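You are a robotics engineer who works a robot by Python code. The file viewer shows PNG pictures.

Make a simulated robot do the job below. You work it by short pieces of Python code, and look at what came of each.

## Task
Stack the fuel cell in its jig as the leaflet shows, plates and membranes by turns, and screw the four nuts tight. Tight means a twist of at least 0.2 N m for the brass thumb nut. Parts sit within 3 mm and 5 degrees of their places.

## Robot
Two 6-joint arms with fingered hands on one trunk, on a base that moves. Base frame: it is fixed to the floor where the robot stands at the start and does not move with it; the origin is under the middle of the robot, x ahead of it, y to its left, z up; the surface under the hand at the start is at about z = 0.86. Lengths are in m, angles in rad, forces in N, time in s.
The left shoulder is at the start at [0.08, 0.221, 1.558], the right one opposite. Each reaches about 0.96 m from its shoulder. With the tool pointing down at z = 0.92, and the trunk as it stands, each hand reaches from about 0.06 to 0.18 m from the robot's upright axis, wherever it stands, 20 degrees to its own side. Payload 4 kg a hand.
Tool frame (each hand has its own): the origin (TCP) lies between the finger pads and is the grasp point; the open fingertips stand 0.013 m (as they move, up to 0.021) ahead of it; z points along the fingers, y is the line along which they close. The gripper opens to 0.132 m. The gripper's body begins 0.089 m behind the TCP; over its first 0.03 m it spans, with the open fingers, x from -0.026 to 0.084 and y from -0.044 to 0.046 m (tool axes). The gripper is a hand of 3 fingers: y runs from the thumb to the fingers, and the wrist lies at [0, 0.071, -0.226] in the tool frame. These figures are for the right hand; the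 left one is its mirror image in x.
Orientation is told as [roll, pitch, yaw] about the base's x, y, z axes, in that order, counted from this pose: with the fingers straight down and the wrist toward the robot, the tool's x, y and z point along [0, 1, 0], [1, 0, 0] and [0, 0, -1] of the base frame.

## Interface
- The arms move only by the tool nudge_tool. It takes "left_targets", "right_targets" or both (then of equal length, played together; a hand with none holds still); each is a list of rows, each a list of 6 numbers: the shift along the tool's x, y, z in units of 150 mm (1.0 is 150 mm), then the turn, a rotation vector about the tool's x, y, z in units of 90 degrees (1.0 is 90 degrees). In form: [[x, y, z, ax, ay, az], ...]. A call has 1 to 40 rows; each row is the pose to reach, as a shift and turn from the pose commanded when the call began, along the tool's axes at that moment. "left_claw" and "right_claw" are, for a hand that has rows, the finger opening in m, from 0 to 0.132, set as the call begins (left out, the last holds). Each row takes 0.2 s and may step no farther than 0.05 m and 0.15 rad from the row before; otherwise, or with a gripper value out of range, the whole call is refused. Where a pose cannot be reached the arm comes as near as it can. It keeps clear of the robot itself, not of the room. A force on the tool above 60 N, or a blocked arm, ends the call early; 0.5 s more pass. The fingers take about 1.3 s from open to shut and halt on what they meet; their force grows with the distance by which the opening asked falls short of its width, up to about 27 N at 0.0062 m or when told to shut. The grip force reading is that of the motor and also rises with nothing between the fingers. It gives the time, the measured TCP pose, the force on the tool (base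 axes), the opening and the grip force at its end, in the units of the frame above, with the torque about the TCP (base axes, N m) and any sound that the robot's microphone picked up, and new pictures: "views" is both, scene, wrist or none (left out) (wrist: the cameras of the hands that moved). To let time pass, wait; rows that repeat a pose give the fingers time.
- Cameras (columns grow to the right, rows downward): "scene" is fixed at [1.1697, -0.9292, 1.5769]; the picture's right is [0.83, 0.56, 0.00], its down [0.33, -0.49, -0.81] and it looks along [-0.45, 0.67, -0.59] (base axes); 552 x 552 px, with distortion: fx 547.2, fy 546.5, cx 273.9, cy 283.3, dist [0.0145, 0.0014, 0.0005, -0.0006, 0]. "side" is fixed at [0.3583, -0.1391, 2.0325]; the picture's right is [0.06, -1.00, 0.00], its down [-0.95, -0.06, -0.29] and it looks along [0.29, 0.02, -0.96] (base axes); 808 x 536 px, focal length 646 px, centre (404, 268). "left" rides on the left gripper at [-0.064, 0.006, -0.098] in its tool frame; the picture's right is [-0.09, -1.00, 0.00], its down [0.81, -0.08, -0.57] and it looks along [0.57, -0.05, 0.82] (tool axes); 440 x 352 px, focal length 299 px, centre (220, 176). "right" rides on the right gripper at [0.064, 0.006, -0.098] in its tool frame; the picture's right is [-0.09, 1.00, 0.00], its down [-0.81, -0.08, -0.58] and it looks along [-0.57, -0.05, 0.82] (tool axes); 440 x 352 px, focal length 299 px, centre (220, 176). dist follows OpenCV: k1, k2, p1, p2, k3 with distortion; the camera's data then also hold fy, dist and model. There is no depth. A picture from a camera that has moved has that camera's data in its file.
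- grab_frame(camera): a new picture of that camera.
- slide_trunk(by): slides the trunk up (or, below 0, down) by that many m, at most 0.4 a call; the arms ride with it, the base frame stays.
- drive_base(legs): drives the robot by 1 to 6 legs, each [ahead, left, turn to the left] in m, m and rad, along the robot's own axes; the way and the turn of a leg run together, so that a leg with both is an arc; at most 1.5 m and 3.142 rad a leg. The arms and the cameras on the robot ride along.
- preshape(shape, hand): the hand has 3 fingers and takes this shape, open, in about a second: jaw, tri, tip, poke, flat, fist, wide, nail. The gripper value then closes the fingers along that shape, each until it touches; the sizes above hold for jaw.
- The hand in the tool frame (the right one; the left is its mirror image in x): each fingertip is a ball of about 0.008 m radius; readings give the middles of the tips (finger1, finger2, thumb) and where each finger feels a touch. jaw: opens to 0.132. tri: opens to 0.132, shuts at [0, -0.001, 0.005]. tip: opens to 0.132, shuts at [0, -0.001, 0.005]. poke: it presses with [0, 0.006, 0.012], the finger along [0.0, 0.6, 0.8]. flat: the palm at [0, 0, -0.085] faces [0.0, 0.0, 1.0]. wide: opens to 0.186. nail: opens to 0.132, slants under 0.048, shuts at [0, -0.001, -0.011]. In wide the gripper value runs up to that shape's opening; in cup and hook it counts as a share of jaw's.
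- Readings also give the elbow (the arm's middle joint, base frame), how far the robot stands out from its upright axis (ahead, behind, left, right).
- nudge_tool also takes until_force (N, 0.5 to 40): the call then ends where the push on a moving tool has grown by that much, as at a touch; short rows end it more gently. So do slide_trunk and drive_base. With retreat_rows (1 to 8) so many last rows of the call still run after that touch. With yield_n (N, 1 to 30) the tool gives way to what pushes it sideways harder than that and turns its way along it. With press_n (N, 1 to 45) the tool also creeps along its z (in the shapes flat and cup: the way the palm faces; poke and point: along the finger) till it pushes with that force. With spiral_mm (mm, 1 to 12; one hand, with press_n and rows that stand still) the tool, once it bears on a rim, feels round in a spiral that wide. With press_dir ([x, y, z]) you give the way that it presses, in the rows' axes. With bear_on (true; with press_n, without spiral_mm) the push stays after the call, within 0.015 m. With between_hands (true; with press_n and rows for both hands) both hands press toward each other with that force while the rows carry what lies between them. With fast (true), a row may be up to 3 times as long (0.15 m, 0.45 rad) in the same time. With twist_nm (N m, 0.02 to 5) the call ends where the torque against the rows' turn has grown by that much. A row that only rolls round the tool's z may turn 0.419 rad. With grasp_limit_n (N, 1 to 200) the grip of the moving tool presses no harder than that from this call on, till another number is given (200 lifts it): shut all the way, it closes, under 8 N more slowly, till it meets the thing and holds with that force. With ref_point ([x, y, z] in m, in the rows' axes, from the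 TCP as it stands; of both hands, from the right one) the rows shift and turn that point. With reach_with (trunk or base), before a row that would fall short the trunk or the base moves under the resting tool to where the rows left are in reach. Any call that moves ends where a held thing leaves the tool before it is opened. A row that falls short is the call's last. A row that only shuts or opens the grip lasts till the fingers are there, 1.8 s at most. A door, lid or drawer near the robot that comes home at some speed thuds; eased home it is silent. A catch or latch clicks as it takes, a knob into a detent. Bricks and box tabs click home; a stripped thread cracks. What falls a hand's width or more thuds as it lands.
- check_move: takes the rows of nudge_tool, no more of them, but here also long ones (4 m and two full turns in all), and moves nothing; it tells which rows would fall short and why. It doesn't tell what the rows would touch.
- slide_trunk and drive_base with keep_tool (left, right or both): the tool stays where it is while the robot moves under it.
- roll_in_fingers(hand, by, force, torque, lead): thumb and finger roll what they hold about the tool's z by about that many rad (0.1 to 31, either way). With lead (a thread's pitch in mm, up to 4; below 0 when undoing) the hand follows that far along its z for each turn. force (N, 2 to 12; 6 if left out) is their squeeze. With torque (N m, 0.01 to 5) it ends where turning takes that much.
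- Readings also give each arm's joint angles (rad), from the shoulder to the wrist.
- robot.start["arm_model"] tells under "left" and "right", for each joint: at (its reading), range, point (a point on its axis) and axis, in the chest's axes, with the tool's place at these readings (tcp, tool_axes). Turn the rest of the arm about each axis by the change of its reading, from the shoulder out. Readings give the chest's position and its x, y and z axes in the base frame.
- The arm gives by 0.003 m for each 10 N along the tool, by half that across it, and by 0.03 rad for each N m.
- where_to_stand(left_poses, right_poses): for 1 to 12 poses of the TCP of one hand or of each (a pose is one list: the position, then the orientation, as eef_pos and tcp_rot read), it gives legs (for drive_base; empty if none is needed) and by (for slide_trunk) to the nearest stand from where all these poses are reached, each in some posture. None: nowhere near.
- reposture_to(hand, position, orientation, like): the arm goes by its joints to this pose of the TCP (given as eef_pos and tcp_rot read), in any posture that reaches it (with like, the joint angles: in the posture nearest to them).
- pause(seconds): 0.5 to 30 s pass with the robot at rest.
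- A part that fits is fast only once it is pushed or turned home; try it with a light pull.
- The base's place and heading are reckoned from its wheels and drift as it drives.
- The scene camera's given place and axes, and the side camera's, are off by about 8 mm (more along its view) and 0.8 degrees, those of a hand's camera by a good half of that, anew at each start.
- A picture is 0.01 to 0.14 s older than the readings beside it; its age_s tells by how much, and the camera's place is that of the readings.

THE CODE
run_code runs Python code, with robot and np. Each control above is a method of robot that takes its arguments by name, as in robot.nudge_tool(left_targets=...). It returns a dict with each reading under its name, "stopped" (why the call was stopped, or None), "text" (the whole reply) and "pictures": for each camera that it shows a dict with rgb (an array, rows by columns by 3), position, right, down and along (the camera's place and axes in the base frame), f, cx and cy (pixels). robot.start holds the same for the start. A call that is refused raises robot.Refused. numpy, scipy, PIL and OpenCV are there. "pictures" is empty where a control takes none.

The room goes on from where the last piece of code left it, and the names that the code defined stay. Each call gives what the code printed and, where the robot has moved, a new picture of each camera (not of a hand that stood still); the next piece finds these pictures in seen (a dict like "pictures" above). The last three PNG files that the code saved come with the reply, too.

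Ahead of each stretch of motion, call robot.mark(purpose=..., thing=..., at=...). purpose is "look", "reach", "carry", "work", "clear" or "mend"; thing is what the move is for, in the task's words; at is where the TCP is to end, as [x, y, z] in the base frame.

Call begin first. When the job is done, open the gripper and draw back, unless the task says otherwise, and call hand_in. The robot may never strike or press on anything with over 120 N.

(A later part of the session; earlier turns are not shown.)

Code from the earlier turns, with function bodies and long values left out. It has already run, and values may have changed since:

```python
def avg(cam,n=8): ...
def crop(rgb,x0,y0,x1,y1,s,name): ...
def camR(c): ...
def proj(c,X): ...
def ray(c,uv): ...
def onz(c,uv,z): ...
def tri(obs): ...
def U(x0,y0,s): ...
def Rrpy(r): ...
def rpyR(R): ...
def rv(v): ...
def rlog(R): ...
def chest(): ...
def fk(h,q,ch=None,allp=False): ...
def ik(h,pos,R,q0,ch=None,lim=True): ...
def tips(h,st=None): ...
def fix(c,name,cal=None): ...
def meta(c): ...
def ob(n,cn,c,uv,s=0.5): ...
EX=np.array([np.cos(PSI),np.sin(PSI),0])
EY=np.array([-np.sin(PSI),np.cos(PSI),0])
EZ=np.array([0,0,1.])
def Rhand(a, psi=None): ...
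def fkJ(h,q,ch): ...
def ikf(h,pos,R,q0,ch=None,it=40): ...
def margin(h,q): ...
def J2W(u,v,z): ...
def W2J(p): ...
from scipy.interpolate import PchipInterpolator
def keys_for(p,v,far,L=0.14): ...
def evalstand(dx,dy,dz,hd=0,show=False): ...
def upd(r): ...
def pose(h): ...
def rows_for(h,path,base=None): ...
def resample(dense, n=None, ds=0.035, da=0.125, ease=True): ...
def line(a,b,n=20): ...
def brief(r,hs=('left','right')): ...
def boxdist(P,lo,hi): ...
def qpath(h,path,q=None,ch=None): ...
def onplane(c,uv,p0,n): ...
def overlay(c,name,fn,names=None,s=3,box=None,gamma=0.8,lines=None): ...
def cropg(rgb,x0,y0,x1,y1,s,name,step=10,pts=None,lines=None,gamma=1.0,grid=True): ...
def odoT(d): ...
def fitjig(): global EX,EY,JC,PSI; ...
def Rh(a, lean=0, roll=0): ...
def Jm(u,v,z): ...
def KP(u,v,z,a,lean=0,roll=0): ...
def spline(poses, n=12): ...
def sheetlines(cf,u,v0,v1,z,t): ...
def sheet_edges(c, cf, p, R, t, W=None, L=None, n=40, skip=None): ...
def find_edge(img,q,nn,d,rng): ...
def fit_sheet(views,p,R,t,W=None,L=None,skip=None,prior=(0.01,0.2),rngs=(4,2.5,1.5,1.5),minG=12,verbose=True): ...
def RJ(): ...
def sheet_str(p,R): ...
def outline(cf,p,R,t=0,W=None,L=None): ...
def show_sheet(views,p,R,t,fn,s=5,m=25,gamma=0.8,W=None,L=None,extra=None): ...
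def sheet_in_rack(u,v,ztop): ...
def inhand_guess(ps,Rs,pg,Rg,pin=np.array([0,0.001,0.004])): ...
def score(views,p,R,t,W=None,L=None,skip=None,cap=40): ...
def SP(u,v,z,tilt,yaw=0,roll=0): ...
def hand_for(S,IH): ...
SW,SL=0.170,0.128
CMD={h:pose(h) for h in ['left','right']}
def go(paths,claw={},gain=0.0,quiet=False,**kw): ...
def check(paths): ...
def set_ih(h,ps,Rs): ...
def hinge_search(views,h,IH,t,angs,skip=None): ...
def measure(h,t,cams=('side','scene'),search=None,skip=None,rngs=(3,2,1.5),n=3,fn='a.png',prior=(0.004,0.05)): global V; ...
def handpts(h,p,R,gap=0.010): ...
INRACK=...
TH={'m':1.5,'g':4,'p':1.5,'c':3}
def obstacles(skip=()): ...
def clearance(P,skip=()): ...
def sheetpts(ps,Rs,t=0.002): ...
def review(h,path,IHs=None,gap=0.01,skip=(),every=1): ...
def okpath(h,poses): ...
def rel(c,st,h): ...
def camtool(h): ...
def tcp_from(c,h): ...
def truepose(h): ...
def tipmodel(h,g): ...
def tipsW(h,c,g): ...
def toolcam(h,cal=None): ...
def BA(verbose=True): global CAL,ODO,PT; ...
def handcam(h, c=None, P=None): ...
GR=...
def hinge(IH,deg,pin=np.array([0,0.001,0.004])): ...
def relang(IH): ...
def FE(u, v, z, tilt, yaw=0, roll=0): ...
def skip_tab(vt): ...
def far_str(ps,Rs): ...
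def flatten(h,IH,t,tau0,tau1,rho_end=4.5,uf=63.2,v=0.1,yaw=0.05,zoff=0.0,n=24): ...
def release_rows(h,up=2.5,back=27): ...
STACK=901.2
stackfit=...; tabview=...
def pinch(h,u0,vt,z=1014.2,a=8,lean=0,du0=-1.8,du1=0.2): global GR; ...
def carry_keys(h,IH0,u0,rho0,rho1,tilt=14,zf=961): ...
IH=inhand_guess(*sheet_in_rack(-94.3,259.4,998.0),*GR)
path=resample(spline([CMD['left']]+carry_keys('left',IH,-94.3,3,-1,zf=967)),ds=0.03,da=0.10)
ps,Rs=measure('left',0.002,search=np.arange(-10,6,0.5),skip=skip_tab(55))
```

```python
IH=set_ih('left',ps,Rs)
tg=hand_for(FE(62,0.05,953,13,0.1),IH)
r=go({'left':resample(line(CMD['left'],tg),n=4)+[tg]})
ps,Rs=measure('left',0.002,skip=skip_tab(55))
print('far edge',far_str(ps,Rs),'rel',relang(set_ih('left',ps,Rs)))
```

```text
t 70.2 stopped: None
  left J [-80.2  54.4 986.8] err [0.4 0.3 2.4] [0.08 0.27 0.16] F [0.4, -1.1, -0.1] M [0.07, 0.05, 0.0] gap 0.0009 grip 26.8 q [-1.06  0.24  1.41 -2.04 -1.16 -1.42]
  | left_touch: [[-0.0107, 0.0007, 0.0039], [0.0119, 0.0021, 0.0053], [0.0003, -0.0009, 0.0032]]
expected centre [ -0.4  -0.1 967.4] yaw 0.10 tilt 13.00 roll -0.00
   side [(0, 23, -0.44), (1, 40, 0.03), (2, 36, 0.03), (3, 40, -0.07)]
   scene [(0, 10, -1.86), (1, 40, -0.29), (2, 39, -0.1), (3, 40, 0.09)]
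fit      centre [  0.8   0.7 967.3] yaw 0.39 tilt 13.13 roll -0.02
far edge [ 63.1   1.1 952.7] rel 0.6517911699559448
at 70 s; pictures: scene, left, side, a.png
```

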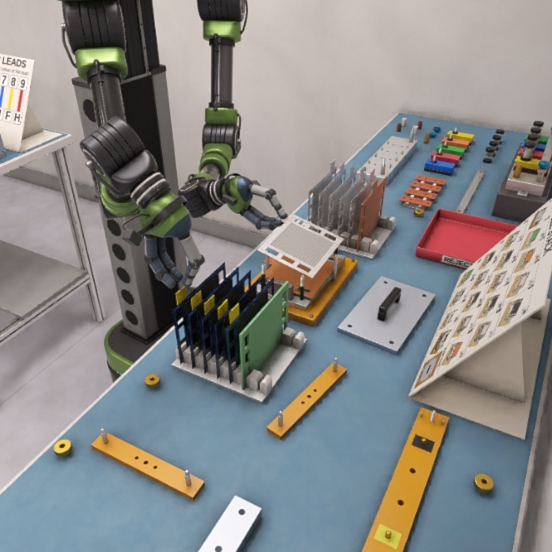

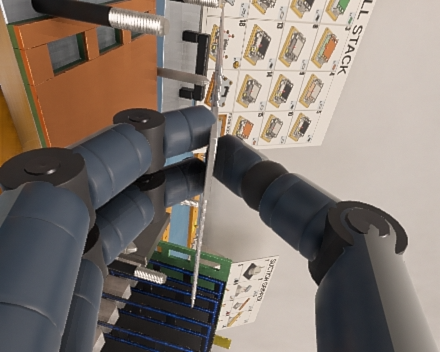

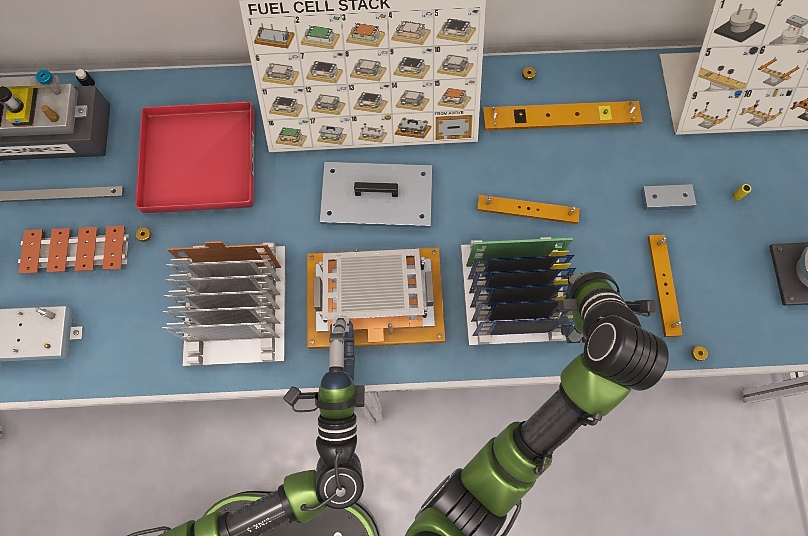

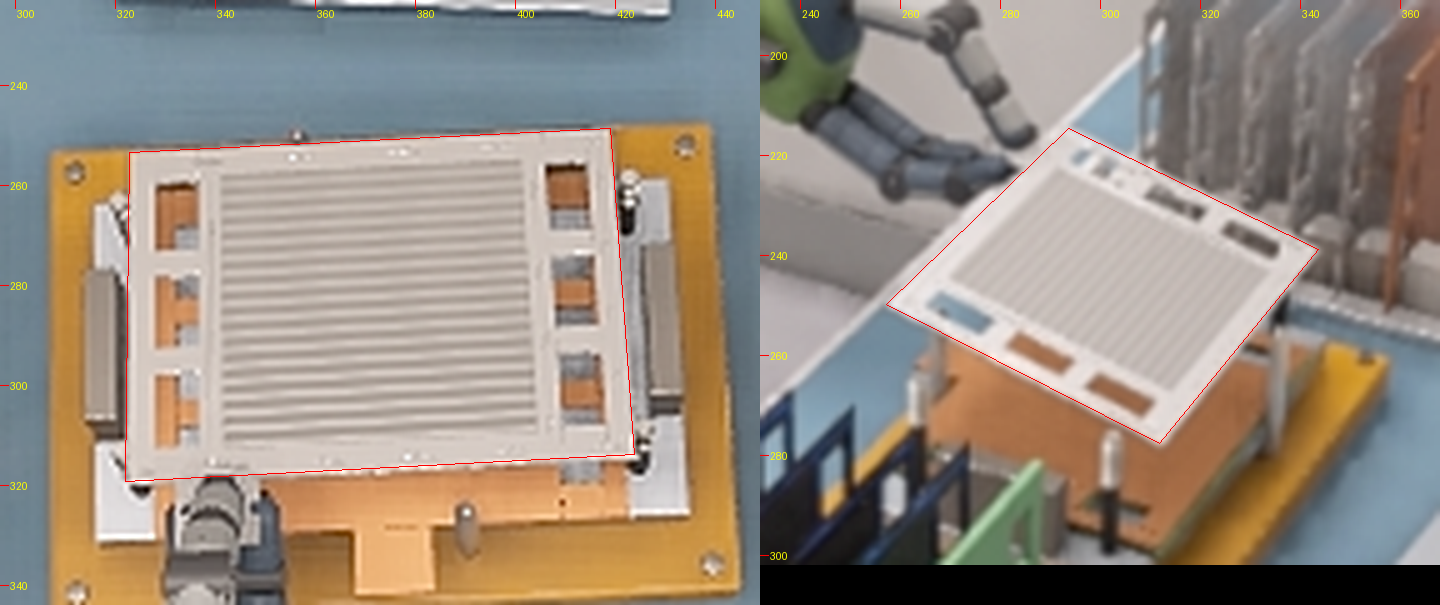

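```python
LAID={'c':901.2}   # top of the highest tab of each kind in the stack
_obs0=obstacles
def obstacles(skip=()):
    B=_obs0(skip)
    for k,z in LAID.items():
        vt={'m':-55,'p':55,'c':0}[k]; B['laidtab_'+k]=([-88.5,vt-14,894],[-64,vt+14,z])
    return B
def end_pose(h,IH,t,rho_end,gap=0.007,marg=1.5):
    IHe=hinge(IH,rho_end-relang(IH))
    for tau in np.arange(3,20,0.25):
        P=hand_for(FE(63.0,0,STACK+t/2,tau,0.25),IHe); H=handpts(h,*P,gap)
        c=clearance(H,skip=('pinN',))
        if c[0]>=marg: return tau,P,c
def descend_path(h,IH,t,tilt,rho_end,v=0.0):
    tau,P,c=end_pose(h,IH,t,rho_end); r0=relang(IH); z0=W2J((lambda p,R:p+R@IH[0]+(R@IH[1])[:,0]*SL/2)(*CMD[h]))[2]*1000
    tilt2=max(tilt,tau)
    D=[CMD[h],hand_for(FE(62,v,z0-1.5,tilt,0.25),IH),hand_for(FE(62,v,925,tilt2,0.25),IH),hand_for(FE(62.6,v,STACK+t/2+0.5,tilt2,0.25),IH)]
    rows=[D[1]]+resample(line(D[1],D[2]),n=3,ease=False)+resample(line(D[2],D[3]),n=2,ease=False)
    for s in (0.34,0.67,1.0): rows.append(hand_for(FE(63.0,v,STACK+t/2,tilt2+(tau-tilt2)*s,0.25),hinge(IH,(rho_end-r0)*s)))
    print('end tilt',tau,'TCP',(W2J(P[0])*1000).round(1),c); return rows
IH=set_ih('left',ps,Rs)
path=descend_path('left',IH,2.0,13,13); review('left',path,None,gap=0.001,every=2)
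if check({'left':path}):
    r=go({'left':path},until_force=4)
    ps,Rs=measure('left',0.002,skip=skip_tab(55),search=np.arange(0,20,1)); print('far edge',far_str(ps,Rs))
```

```text
end tilt 3.25 TCP [-83.5  53.4 909.6] (2.0, 'jig')
0 [-82.  53. 983.] [-1.06  0.24  1.39 -2.05 -1.16 -1.4 ] marg 0.81 j0  hand (33.2, 'rod-4590') 
2 [-82.  53. 965.] [-1.06  0.25  1.33 -2.07 -1.19 -1.35] marg 0.80 j3  hand (28.2, 'rod-4590') 
4 [-81.  53. 945.] [-1.06  0.25  1.26 -2.09 -1.22 -1.29] marg 0.78 j3  hand (27.8, 'rod-4590') 
6 [-82.  53. 925.] [-1.06  0.26  1.21 -2.09 -1.24 -1.25] marg 0.77 j4  hand (12.8, 'stack') 
8 [-84.  53. 910.] [-1.07  0.26  1.18 -2.07 -1.24 -1.24] marg 0.77 j4  hand (3.9, 'jig') 
every row is in reach
t 73.8 stopped: None
  left J [-82.2  52.5 910.4] err [ 1.3 -0.9  0.8] [ 0.12 -0.09  0.17] F [0.0, 2.2, 1.5] M [0.02, -0.05, 0.09] gap 0.001 grip 26.7 q [-1.07  0.26  1.19 -2.07 -1.24 -1.25]
  | left_touch: [[-0.0124, 0.0023, 0.0036], [0.0106, 0.0015, 0.003], [-0.0004, -0.0008, 0.0042]]
expected centre [ -3.4  -0.5 888.5] yaw 0.09 tilt 15.58 roll 0.59
hinge angle 16
   side [(0, 7, -0.86), (1, 40, -0.02), (2, 37, 0.06), (3, 40, 0.03)]
   scene [(0, 26, -0.02), (1, 36, -0.18), (2, 32, -0.05), (3, 20, 0.7)]
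fit      centre [ -0.4   0.  912.4] yaw 0.83 tilt 2.75 roll -4.84
far edge [ 63.5   1.  909.3]
at 74 s; pictures: scene, left, side, a.png
```

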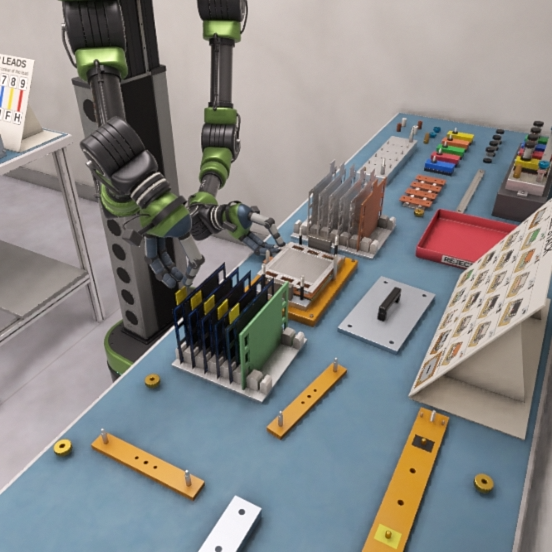

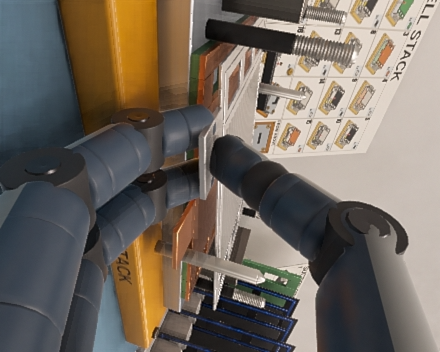

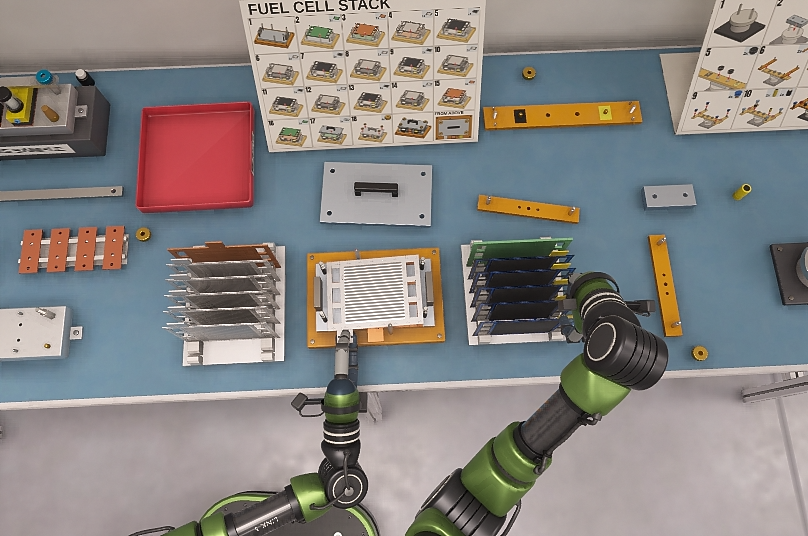

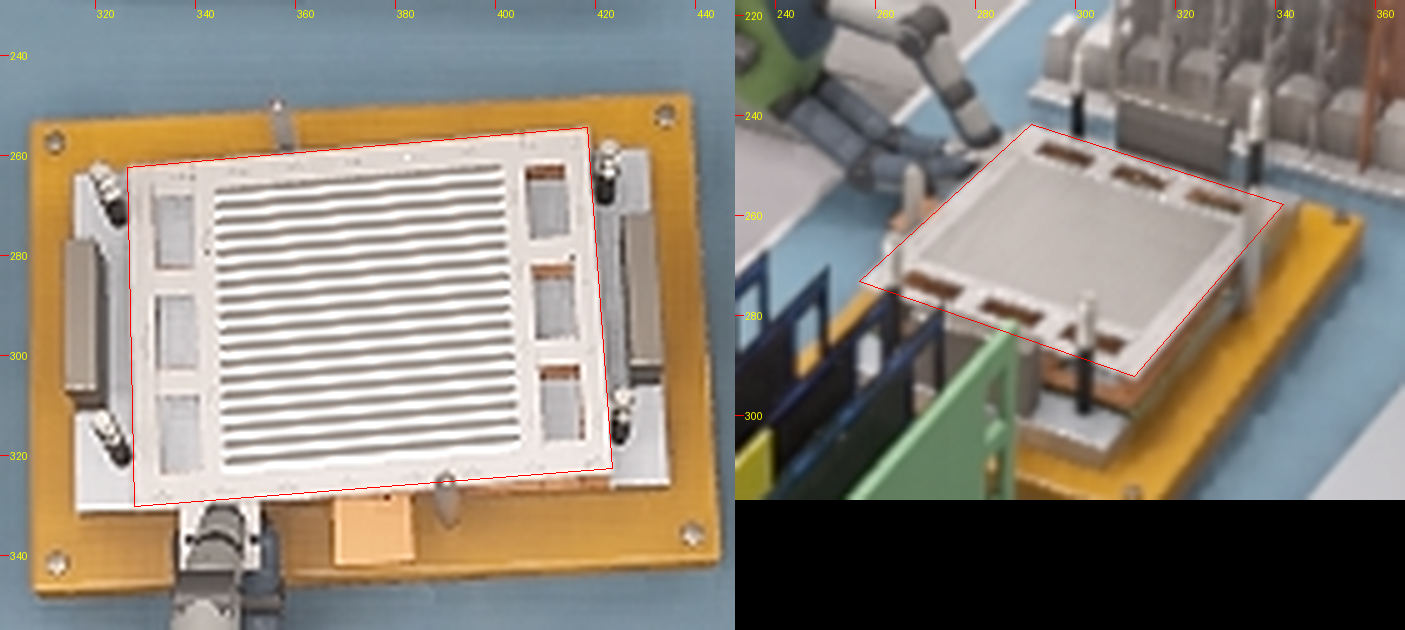

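```python
p,R=CMD['left']
r=go({'left':[(p+EY*0.0013+EZ*0.001,R)]*2})
ps,Rs=measure('left',0.002,skip=skip_tab(55),search=np.arange(8,20,1),prior=(0.004,0.1),rngs=(4,3,2,1.5)); print('far edge',far_str(ps,Rs))
```

```text
t 74.3 stopped: None
  left J [-82.3  52.9 910.5] err [ 1.2 -1.8 -0.1] [ 0.12 -0.09 -0.06] F [2.2, -1.4, 0.2] M [0.0, -0.06, 0.08] gap 0.0009 grip 26.8 q [-1.07  0.26  1.19 -2.07 -1.24 -1.25]
  | left_touch: [[-0.0125, 0.0018, 0.0031], [0.0109, 0.0013, 0.0028], [0.0003, -0.0008, 0.0038]]
expected centre [ -3.4   0.8 889.5] yaw 0.09 tilt 15.58 roll 0.59
hinge angle 13
   side [(0, 12, -0.79), (1, 40, -0.09), (2, 38, 0.08), (3, 40, 0.02)]
   scene [(0, 26, -0.16), (1, 36, -0.18), (2, 36, -0.01), (3, 19, 0.09)]
fit      centre [ -0.5   0.2 910.9] yaw 0.79 tilt 2.93 roll -3.51
far edge [ 63.4   1.  907.6]
at 74 s; pictures: scene, side, a.png
```

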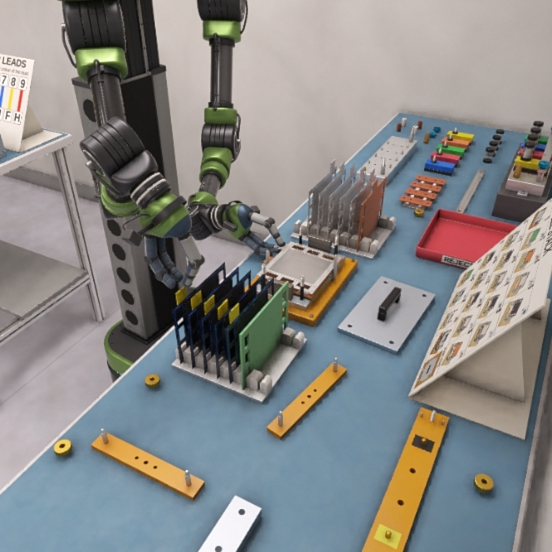

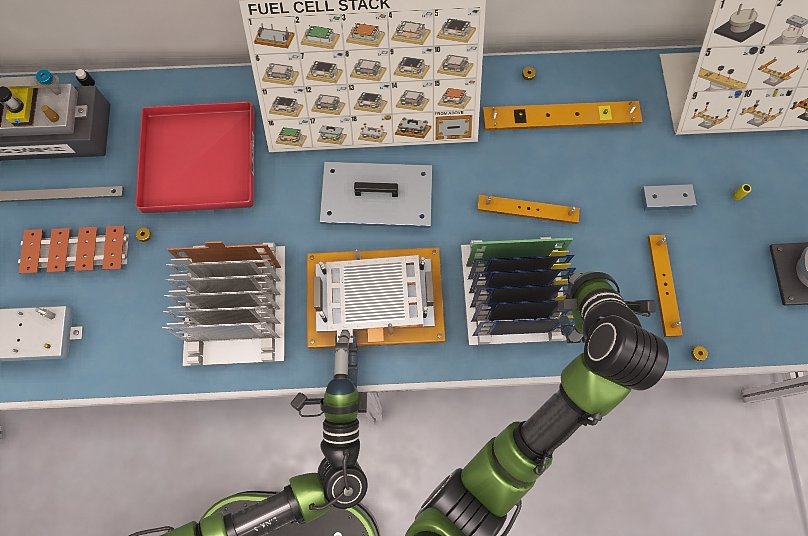

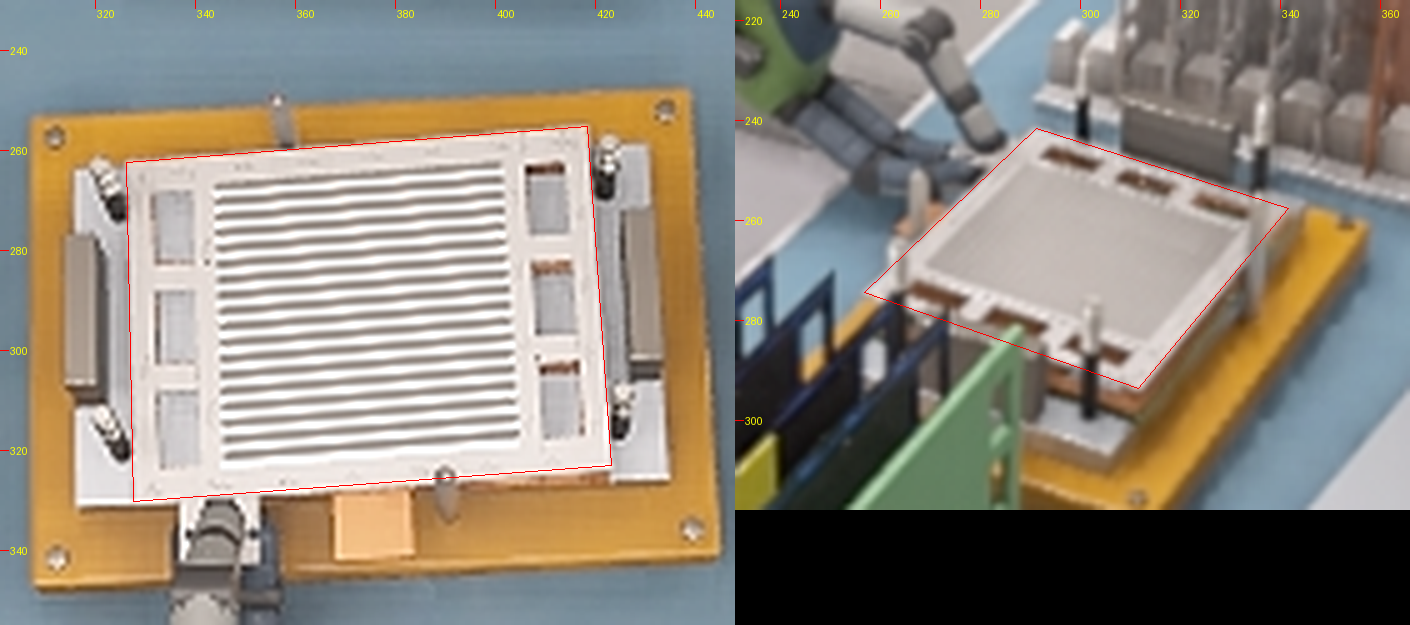

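```python
TH['m']=2.0
def return_path(h,n,start,z=1044,a=8,lean=0):
    s=1 if h=='left' else -1; u0=INRACK[n]; vt=s*(258.8+(55.3 if n[0] in 'mp' else 0)); us,vs,zs=W2J(start[0])*1000
    ub=-100 if h=='right' else -110
    K=[start,KP(ub,vs+s*14,zs+55,60),KP((ub*0.6+u0*0.4) if h=='right' else ub*0.7+u0*0.3,s*150,1048,41),KP(ub*0.15+u0*0.85,vt-s*48,1060,18 if a>0 else 5),KP(u0-1.8,vt,z,a,lean)]
    return resample(spline(K),ds=0.037,da=0.125)
def release_rows(h,up=2.0,back=24,fwd=0.0):
    p,R=CMD[h]; o=[]
    for du,dz in [(fwd,up),(fwd-1,up),(-5,up-0.5),(-10,up-1.5),(-15,up-3),(-20,up-3),(-back,up+2)]: o.append((p+EX*du/1000+EZ*dz/1000,R))
    return o
rel_=release_rows('left',up=1.0,fwd=0.8); ret=return_path('left','p2',rel_[-1])
STACK+=2.0; LAID['p']=STACK
n=len(rel_+ret); dn=resample(line(CMD['right'],KP(-83.0-1.8,-314.0,1014.2,8)),n=6)
pr=[CMD['right']]*(n-6)+dn
review('left',ret,gap=0.008,every=2); print(clearance(handpts('right',*dn[-1],0.009),skip=('m1',)))
if check({'left':rel_+ret,'right':pr}):
    robot.mark(purpose="clear",thing="first steel plate; right hand reaches the first membrane's tab",at=list(map(float,ret[-1][0])))
    r=go({'left':rel_+ret,'right':pr},claw={'left':0.008})
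    stackfit(0.002,55); Bl=tabview('left','p2','b.png')
```

```text
0 [-108.   55.  923.] [-1.12  0.22  1.3  -1.98 -1.24 -1.36] marg 0.75 j0  hand (11.8, 'laidtab_p') 
2 [-110.   69.  970.] [-1.1   0.21  1.61 -1.66 -1.18 -1.76] marg 0.77 j0  hand (51.0, 'laidtab_p') 
4 [-104.  112. 1026.] [-1.02  0.2   1.92 -1.3  -1.21 -2.17] marg 0.65 j2  hand (57.0, 'p2') 
6 [ -92.  175. 1052.] [-0.86  0.22  2.13 -0.96 -1.35 -2.49] marg 0.43 j2  hand (44.8, 'p2') 
8 [ -77.  244. 1059.] [-0.64  0.27  2.24 -0.64 -1.56 -2.73] marg 0.27 j5  hand (46.9, 'p2tab') 
10 [ -70.  303. 1050.] [-0.43  0.32  2.24 -0.41 -1.74 -2.85] marg 0.15 j5  hand (16.1, 'p2tab') 
11 [ -70.  314. 1044.] [-0.39  0.32  2.23 -0.37 -1.76 -2.86] marg 0.14 j5  hand (11.3, 'p2tab') 
(2.8, 'm2tab')
every row is in reach
t 79.1 stopped: None
  left J [ -70.2  313.9 1043.6] err [-0.7 -0.2 -0.4] [ 0.    0.27 -0.05] F [-0.2, -0.9, 0.6] M [-0.02, 0.0, 0.0] gap 0.0085 grip 0.1 q [-0.4   0.32  2.24 -0.38 -1.77 -2.86]
  right J [ -84.6 -313.7 1013.6] err [ 0.2  0.3 -0.6] [-0.11 -0.19  0.05] F [0.0, -0.5, 0.5] M [0.0, -0.01, 0.01] gap 0.0104 grip 0.1 q [ 0.7   0.55  1.72  0.56 -1.6   2.56]
   side [(0, 17, -0.6), (1, 40, -0.15), (2, 38, 0.06), (3, 40, 0.12)]
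   scene [(0, 27, -0.14), (1, 36, -0.09), (2, 35, 0.0), (3, 18, -0.03)]
laid centre [  0.2   0.5 903. ] yaw 0.18 tilt 0.34 roll -0.05
at 79 s; pictures: scene, right, left, side, a.png, b.png
```

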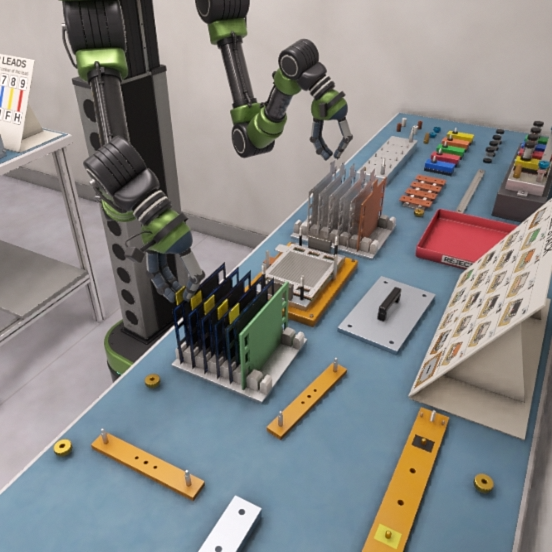

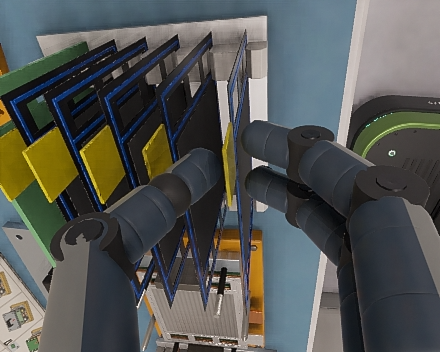

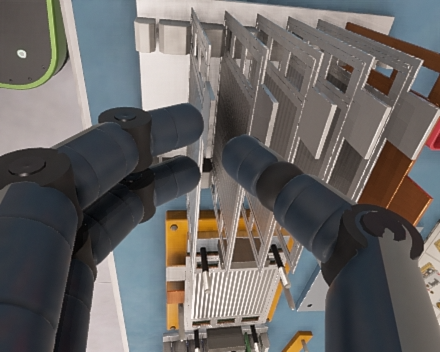

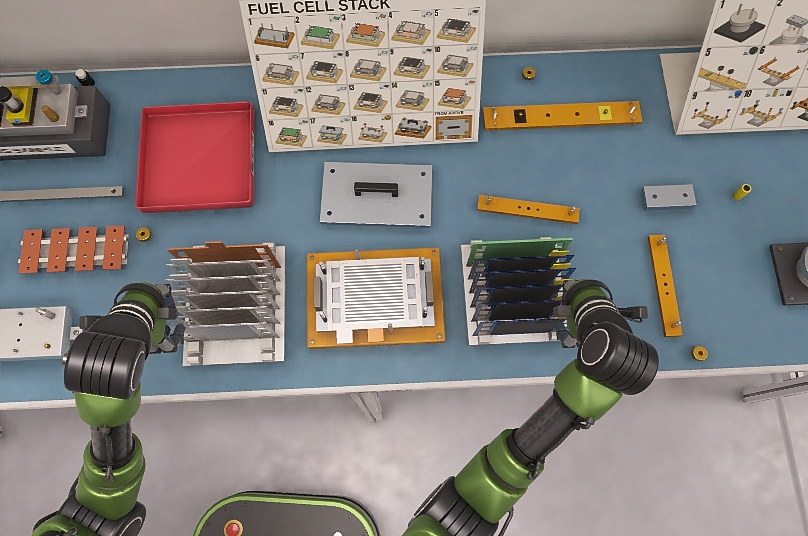

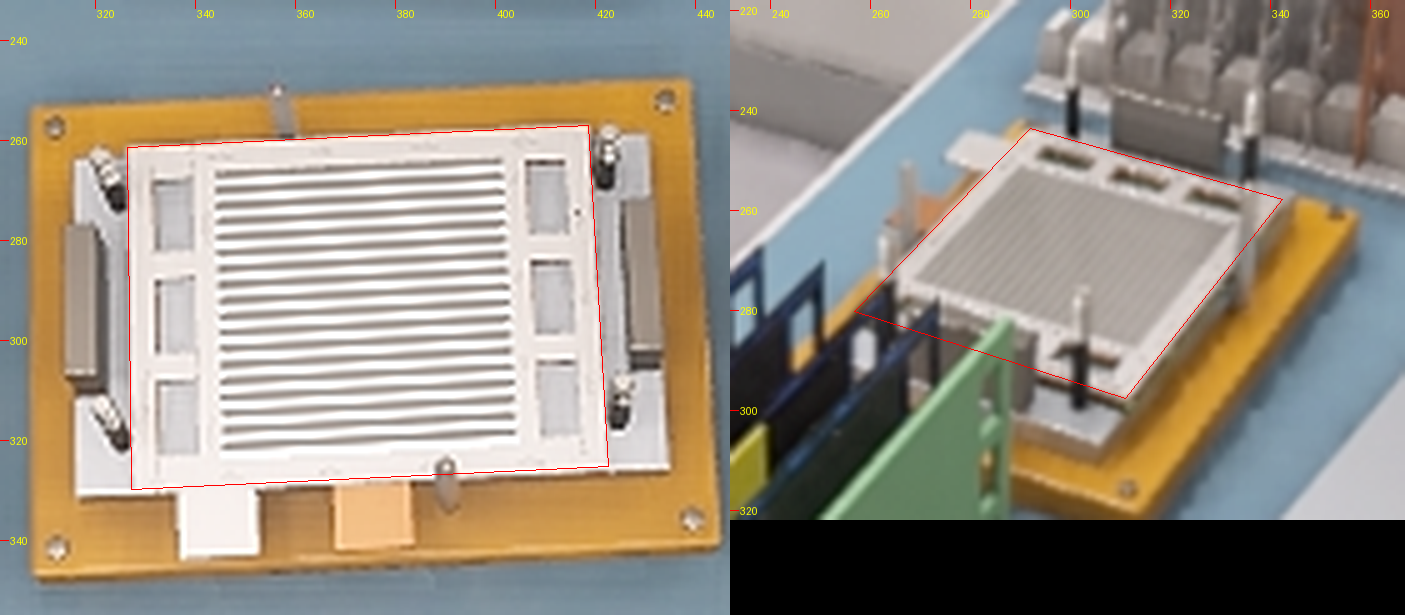

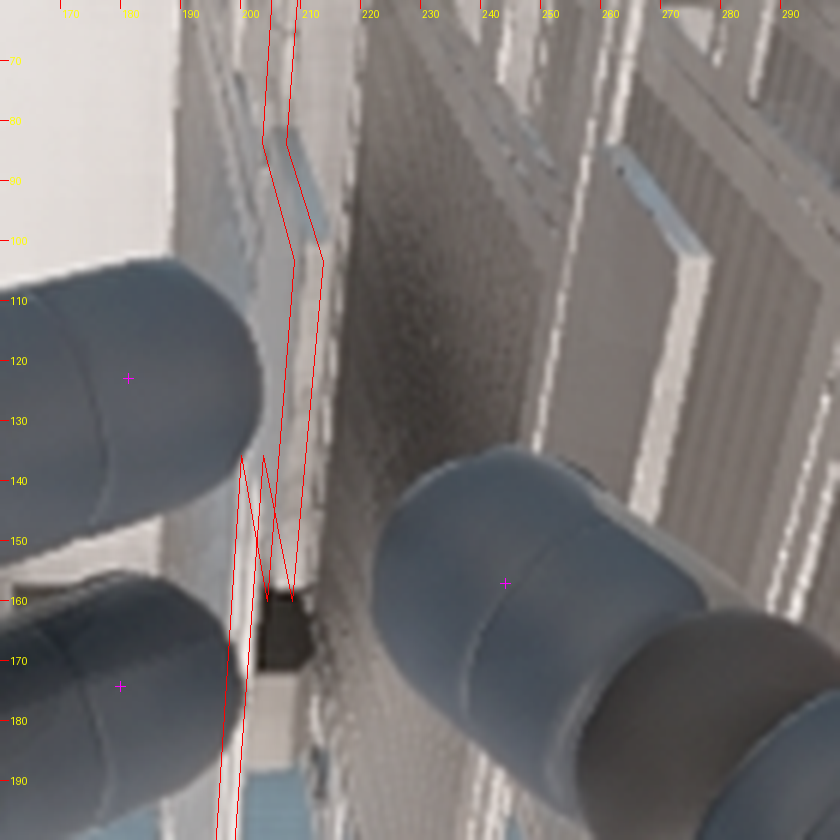

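```python
def close_on(h,u0,vt,z=1014.2,a=8,lean=0,du1=0.2):
    global GR
    r=go({h:[KP(u0+du1,vt,z,a,lean)]*3},claw={h:0.0}); GR=CMD[h]
    return len(r.get(h+'_touch',[]))==3 and r[h+'_grip_force']>22
def full_carry(h,n,u0,vt,rho0,rho1,yawc=0.0,rollc=0.0,zf=960,amin=-3):
    global IH
    s=1 if h=='left' else -1
    IH=inhand_guess(*sheet_in_rack(u0,vt-s*55,998.0),*GR)
    K=[CMD[h],KP(u0+0.2,vt,1022,6.5),KP(u0,vt,1040,amin),KP(u0-5,vt-s*3,1066,amin+2)]
    IH2=IH
    if yawc or rollc:
        Rd=rv(IH[1][:,2]*np.radians(yawc))@rv(IH[1][:,0]*np.radians(rollc)); pin=np.array([0,0.001,0.004]); IH2=(pin+Rd@(IH[0]-pin),Rd@IH[1])
    K2=carry_keys(h,IH2,u0,rho0,rho1,tilt=13,zf=zf)
    a=resample(spline(K),n=5,ease=False); a[0]=KP(u0+0.2,vt,1019,7.3)
    D=spline(K+K2); b=resample(D[36:],ds=0.032,da=0.105,ease=False)
    last=b[-1]; b=b[:-1]+resample(line(b[-2],last),n=3,ease=False)[1:]
    IH=hinge(IH2,rho1-relang(IH2)); INRACK.pop(n,None)
    return a+b
if close_on('right',-83.0,-314.0):
    path=full_carry('right','m1',-83.0,-314.0,5,4,zf=964)
    review('right',path,hinge(IH,1),gap=0.001); ok=check({'right':path})
```

```text
t 80.3 stopped: None
  right J [ -83.9 -313.1 1015. ] err [-1.1  0.9  0.8] [-0.11 -0.08  0.05] F [-0.6, -0.9, 0.2] M [-0.07, 0.08, 0.0] gap 0.0004 grip 27.1 q [ 0.69  0.55  1.72  0.56 -1.6   2.56]
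  | right_touch: [[0.0121, 0.001, 0.0046], [-0.012, 0.0012, 0.0044], [0.0004, -0.0015, 0.0018]]
0 [ -83. -314. 1019.] [ 0.68  0.57  1.7   0.55 -1.61  2.57] marg 0.39 j4  hand (6.4, 'm2tab') (-1.0, 'rackR')
1 [ -83. -314. 1030.] [ 0.65  0.64  1.65  0.48 -1.7   2.59] marg 0.31 j4  hand (11.0, 'm2tab') (-1.0, 'rackR')
2 [ -83. -314. 1035.] [ 0.64  0.67  1.62  0.44 -1.75  2.59] marg 0.26 j4  hand (13.8, 'm2tab') (-1.0, 'rackR')
3 [ -84. -313. 1050.] [ 0.63  0.7   1.62  0.43 -1.79  2.61] marg 0.22 j4  hand (24.6, 'm2tab') (11.1, 'rackR')
4 [ -88. -311. 1066.] [ 0.64  0.7   1.67  0.46 -1.81  2.63] marg 0.20 j4  hand (39.4, 'm2tab') (26.8, 'm2')
5 [-125. -191. 1100.] [ 0.59  0.44  2.22  0.56 -1.8   2.83] marg 0.17 j5  hand (110.0, 'm2') (24.9, 'm2')
6 [-132. -162. 1100.] [ 0.56  0.37  2.32  0.56 -1.76  2.86] marg 0.14 j5  hand (114.6, 'm2') (20.0, 'pinN')
7 [-134. -135. 1099.] [ 0.53  0.28  2.41  0.56 -1.67  2.88] marg 0.12 j5  hand (121.5, 'm2') (17.6, 'm2')
8 [-131. -117. 1094.] [ 0.51  0.18  2.47  0.57 -1.53  2.86] marg 0.10 j2  hand (121.9, 'm2') (20.1, 'rod-45-90')
9 [-128. -104. 1087.] [ 0.49  0.08  2.49  0.59 -1.37  2.82] marg 0.07 j2  hand (119.3, 'm2') (20.4, 'rod-45-90')
10 [-125.  -93. 1078.] [ 0.48 -0.03  2.5   0.63 -1.19  2.76] marg 0.07 j2  hand (116.3, 'm2') (26.1, 'rod-45-90')
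11 [-121.  -84. 1068.] [ 0.47 -0.13  2.49  0.69 -1.01  2.67] marg 0.08 j2  hand (113.6, 'm2') (34.7, 'rod-45-90')
12 [-117.  -76. 1057.] [ 0.45 -0.22  2.45  0.8  -0.83  2.54] marg 0.11 j2  hand (107.7, 'pinN') (41.1, 'rod-45-90')
13 [-111.  -69. 1045.] [ 0.43 -0.28  2.4   0.97 -0.66  2.35] marg 0.17 j2  hand (92.6, 'pinN') (33.2, 'rod45-90')
14 [-102.  -62. 1031.] [ 0.4  -0.33  2.32  1.24 -0.53  2.06] marg 0.25 j2  hand (75.2, 'pinN') (22.7, 'rod45-90')
15 [ -91.  -58. 1016.] [ 0.37 -0.34  2.21  1.65 -0.45  1.64] marg 0.35 j2  hand (55.4, 'pinN') (16.9, 'rod45-90')
16 [ -83.  -56. 1004.] [ 0.35 -0.34  2.13  1.95 -0.46  1.32] marg 0.44 j2  hand (40.0, 'pinN') (15.3, 'rod45-90')
17 [-79. -55. 998.] [ 0.34 -0.33  2.09  2.09 -0.48  1.18] marg 0.48 j2  hand (32.1, 'pinN') (15.0, 'rod4590')
every row is in reach
at 80 s; pictures: scene, right, side
```

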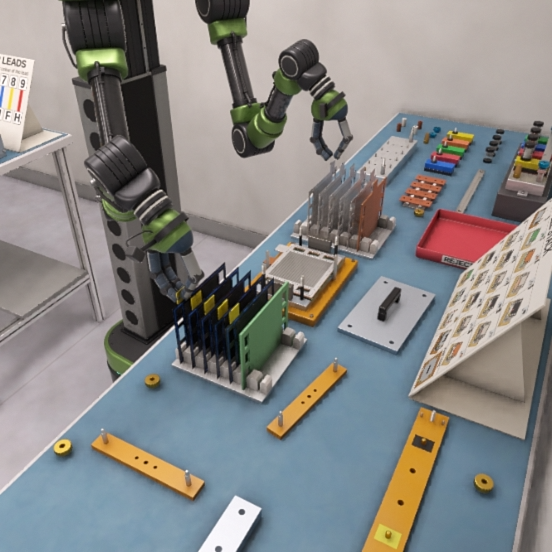

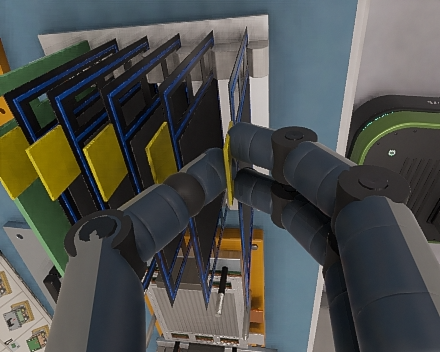

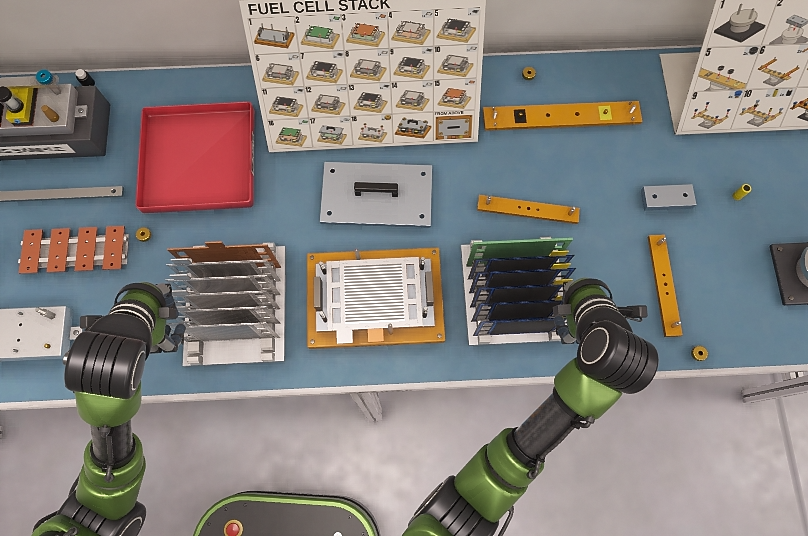

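```python
def spline(poses,n=12):
    Rb=poses[0][1]; X=np.array([np.r_[p,rlog(Rb.T@R)] for p,R in poses])
    d=np.r_[0,np.cumsum([max(np.linalg.norm(b[:3]-a[:3])+0.1*np.linalg.norm(b[3:]-a[3:]),1e-5)**0.7 for a,b in zip(X[:-1],X[1:])])]
    f=PchipInterpolator(d,X); ts=np.r_[np.concatenate([np.linspace(a,b,n,endpoint=False) for a,b in zip(d[:-1],d[1:])]),d[-1]]
    return [(x[:3],Rb@rv(x[3:])) for x in f(ts)]
def carry_keys(h,IH0,u0,rho0,rho1,tilt=14,zf=961):
    s=1 if h=='left' else -1; r0=relang(IH0)
    F=[(u0+8,s*195,959,80,rho0),(u0+14,s*82,967,68,rho0-0.5),((u0+14+62)/2+12,s*22,970,37,(rho0+rho1)/2-0.5),(62,0,zf,tilt,rho1)]
    return [hand_for(FE(*f[:4],0.25 if i==3 else 0),hinge(IH0,f[4]-r0)) for i,f in enumerate(F)]
def full_carry(h,n,u0,vt,rho0,rho1,yawc=0.0,rollc=0.0,zf=960,amin=-3):
    global IH
    s=1 if h=='left' else -1
    IH=inhand_guess(*sheet_in_rack(u0,vt-s*55,998.0),*GR)
    K=[CMD[h],KP(u0+0.2,vt,1022,6),KP(u0,vt,1041,amin),KP(u0-5,vt-s*3,1066,amin+2)]
    IH2=IH
    if yawc or rollc:
        Rd=rv(IH[1][:,2]*np.radians(yawc))@rv(IH[1][:,0]*np.radians(rollc)); pin=np.array([0,0.001,0.004]); IH2=(pin+Rd@(IH[0]-pin),Rd@IH[1])
    D=spline(K+carry_keys(h,IH2,u0,rho0,rho1,tilt=13,zf=zf))
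    a=[D[7],D[15],D[24],D[36]]; b=resample(D[36:],ds=0.032,da=0.105,ease=False)
    last=b[-1]; b=b[:-1]+resample(line(b[-2],last),n=3,ease=False)[1:]
    IH=hinge(IH2,rho1-relang(IH2)); INRACK.pop(n,None)
    return a+b
path=full_carry('right','m1',-83.0,-314.0,5,4,zf=964)
review('right',path,hinge(IH,1),gap=0.001)
if check({'right':path}):
    robot.mark(purpose="carry",thing="first membrane",at=list(map(float,Jm(-82,-55,912))))
    r=go({'right':path+[path[-1]]})
    ps,Rs=measure('right',0.001,search=np.arange(-8,6,0.5),skip=skip_tab(-55)); print('far edge',far_str(ps,Rs),'rel',relang(set_ih('right',ps,Rs)))
```

```text
0 [ -83. -314. 1019.] [ 0.68  0.57  1.7   0.54 -1.62  2.57] marg 0.39 j4  hand (6.1, 'm2tab') (-1.0, 'rackR')
1 [ -83. -314. 1026.] [ 0.67  0.61  1.67  0.51 -1.67  2.58] marg 0.34 j4  hand (9.5, 'm2tab') (-1.0, 'rackR')
2 [ -83. -314. 1041.] [ 0.63  0.69  1.61  0.42 -1.77  2.6 ] marg 0.24 j4  hand (17.4, 'm2tab') (2.0, 'rackR')
3 [ -88. -311. 1066.] [ 0.64  0.7   1.67  0.46 -1.81  2.63] marg 0.20 j4  hand (39.4, 'm2tab') (26.8, 'm2')
4 [ -93. -291. 1087.] [ 0.63  0.68  1.77  0.48 -1.84  2.68] marg 0.16 j4  hand (60.9, 'm2tab') (25.4, 'm2')
5 [ -97. -263. 1099.] [ 0.61  0.65  1.88  0.49 -1.87  2.73] marg 0.14 j4  hand (80.9, 'm2tab') (23.4, 'm2')
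6 [-102. -234. 1101.] [ 0.58  0.59  1.99  0.5  -1.86  2.78] marg 0.14 j4  hand (99.4, 'm2') (22.4, 'm2')
7 [-110. -204. 1101.] [ 0.56  0.53  2.1   0.51 -1.86  2.82] marg 0.15 j4  hand (103.0, 'm2') (23.9, 'm2')
8 [-118. -175. 1101.] [ 0.53  0.46  2.21  0.5  -1.84  2.86] marg 0.14 j5  hand (106.7, 'm2') (16.8, 'pinN')
9 [-122. -145. 1101.] [ 0.49  0.39  2.31  0.5  -1.79  2.89] marg 0.11 j5  hand (113.0, 'm2') (19.1, 'pinN')
10 [-120. -123. 1099.] [ 0.46  0.3   2.39  0.5  -1.68  2.9 ] marg 0.10 j5  hand (116.8, 'm2') (16.9, 'rod-45-90')
11 [-117. -110. 1092.] [ 0.45  0.21  2.43  0.51 -1.53  2.88] marg 0.12 j5  hand (114.4, 'm2') (15.7, 'rod-45-90')
12 [-114. -100. 1084.] [ 0.45  0.11  2.46  0.54 -1.37  2.84] marg 0.10 j2  hand (111.6, 'm2') (21.2, 'rod-45-90')
13 [-112.  -91. 1075.] [ 0.44  0.    2.47  0.58 -1.2   2.78] marg 0.10 j2  hand (108.9, 'm2') (31.3, 'rod-45-90')
14 [-108.  -83. 1066.] [ 0.43 -0.1   2.46  0.65 -1.01  2.7 ] marg 0.11 j2  hand (106.6, 'm2') (39.5, 'rod-45-90')
15 [-105.  -76. 1055.] [ 0.42 -0.18  2.43  0.76 -0.83  2.57] marg 0.14 j2  hand (101.1, 'rod-45-90') (33.3, 'rod45-90')
16 [-100.  -69. 1044.] [ 0.41 -0.25  2.38  0.93 -0.66  2.39] marg 0.19 j2  hand (87.8, 'pinN') (24.3, 'rod45-90')
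17 [ -94.  -63. 1030.] [ 0.39 -0.3   2.3   1.21 -0.52  2.09] marg 0.26 j2  hand (71.7, 'pinN') (18.1, 'rod45-90')
18 [ -86.  -58. 1015.] [ 0.37 -0.33  2.2   1.63 -0.45  1.65] marg 0.36 j2  hand (53.0, 'pinN') (15.9, 'rod45-90')
19 [ -81.  -57. 1003.] [ 0.35 -0.33  2.12  1.94 -0.46  1.33] marg 0.44 j2  hand (39.0, 'pinN') (15.5, 'rod45-90')
20 [-78. -56. 998.] [ 0.34 -0.33  2.08  2.09 -0.48  1.19] marg 0.48 j2  hand (32.0, 'pinN') (15.0, 'rod4590')
every row is in reach
t 85.3 stopped: None
  right J [-78.7 -56.3 997.7] err [-0.9 -0.6  0.1] [-0.02 -0.34 -0.18] F [-0.2, -0.1, -0.3] M [-0.04, 0.01, 0.0] gap 0.0008 grip 27.5 q [ 0.35 -0.34  2.09  2.1  -0.49  1.17]
  | right_touch: [[0.0109, 0.0009, 0.0043], [-0.0113, 0.0007, 0.0036], [0.0002, -0.0015, 0.0027]]
expected centre [ -0.4  -0.3 978.4] yaw 0.25 tilt 13.00 roll -0.00
hinge angle 5.0
   side [(0, 28, -0.09), (1, 21, 0.0), (2, 23, 0.05), (3, 38, 0.05)]
   scene [(0, 28, -0.07), (1, 29, -0.11), (2, 34, 0.02), (3, 40, 0.01)]
fit      centre [  2.5  -2.  986.9] yaw -0.38 tilt 8.86 roll -0.20
far edge [ 65.7  -2.4 977.1] rel 8.140828174892214
at 85 s; pictures: scene, right, side, a.png
```

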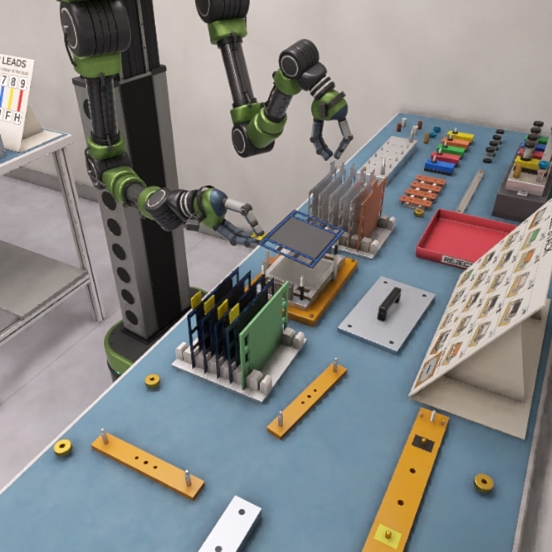

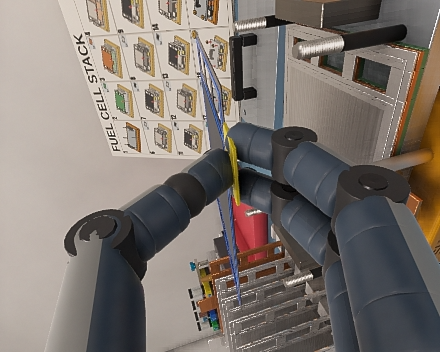

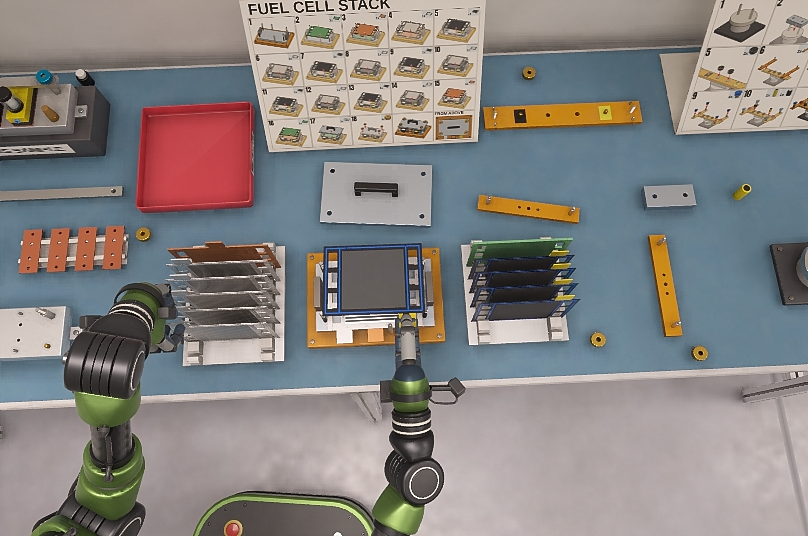

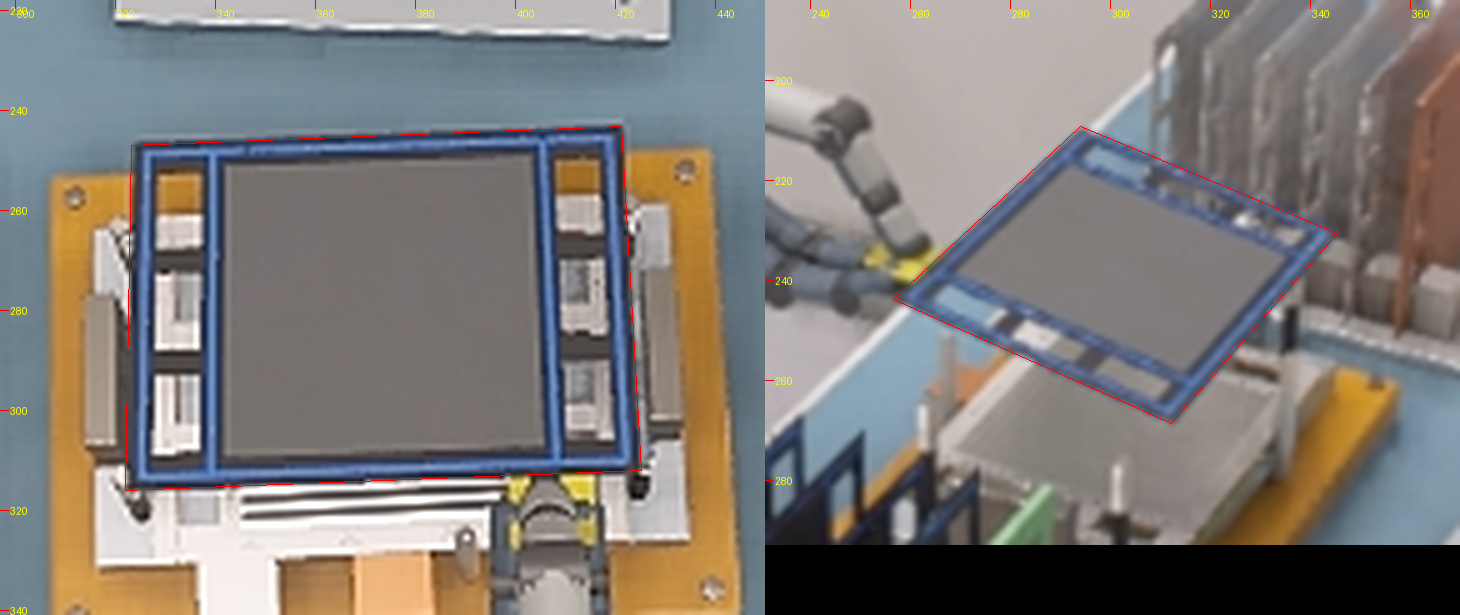

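```python
def to_rodtops(h,ps,Rs,t,vt,tilt=13):
    global IH
    IH=set_ih(h,ps,Rs); tg=hand_for(FE(62.4,0.15,952.5,tilt,0.25),IH)
    r=go({h:resample(line(CMD[h],tg),n=3,ease=False)+[tg]})
    a,b=measure(h,t,skip=skip_tab(vt)); print('far edge',far_str(a,b)); return a,b
def blend(A,B,w): return A[0]+(B[0]-A[0])*w,A[1]@rv(rlog(A[1].T@B[1])*w)
ps,Rs=to_rodtops('right',ps,Rs,0.001,-55)
```

```text
t 86.4 stopped: None
  right J [-79.1 -54.5 982.7] err [-0.4  0.2 -0.5] [-0.08  0.1  -0.34] F [0.7, 0.5, -0.7] M [-0.02, 0.02, -0.01] gap 0.0008 grip 27.5 q [ 0.35 -0.33  2.09  1.92 -0.47  1.34]
  | right_touch: [[0.0115, 0.0009, 0.0042], [-0.0112, -0.0002, 0.004], [0.0, -0.0006, 0.0032]]
expected centre [  0.   -0.1 966.9] yaw 0.25 tilt 13.00 roll 0.00
   side [(0, 28, -0.0), (1, 20, -0.07), (2, 24, 0.28), (3, 34, 0.15)]
   scene [(0, 28, -0.05), (1, 24, -0.14), (2, 36, 0.06), (3, 40, 0.02)]
fit      centre [  0.1  -0.8 966.9] yaw 0.14 tilt 13.00 roll -0.02
far edge [ 62.5  -0.6 952.6]
at 86 s; pictures: scene, right, side, a.png
```

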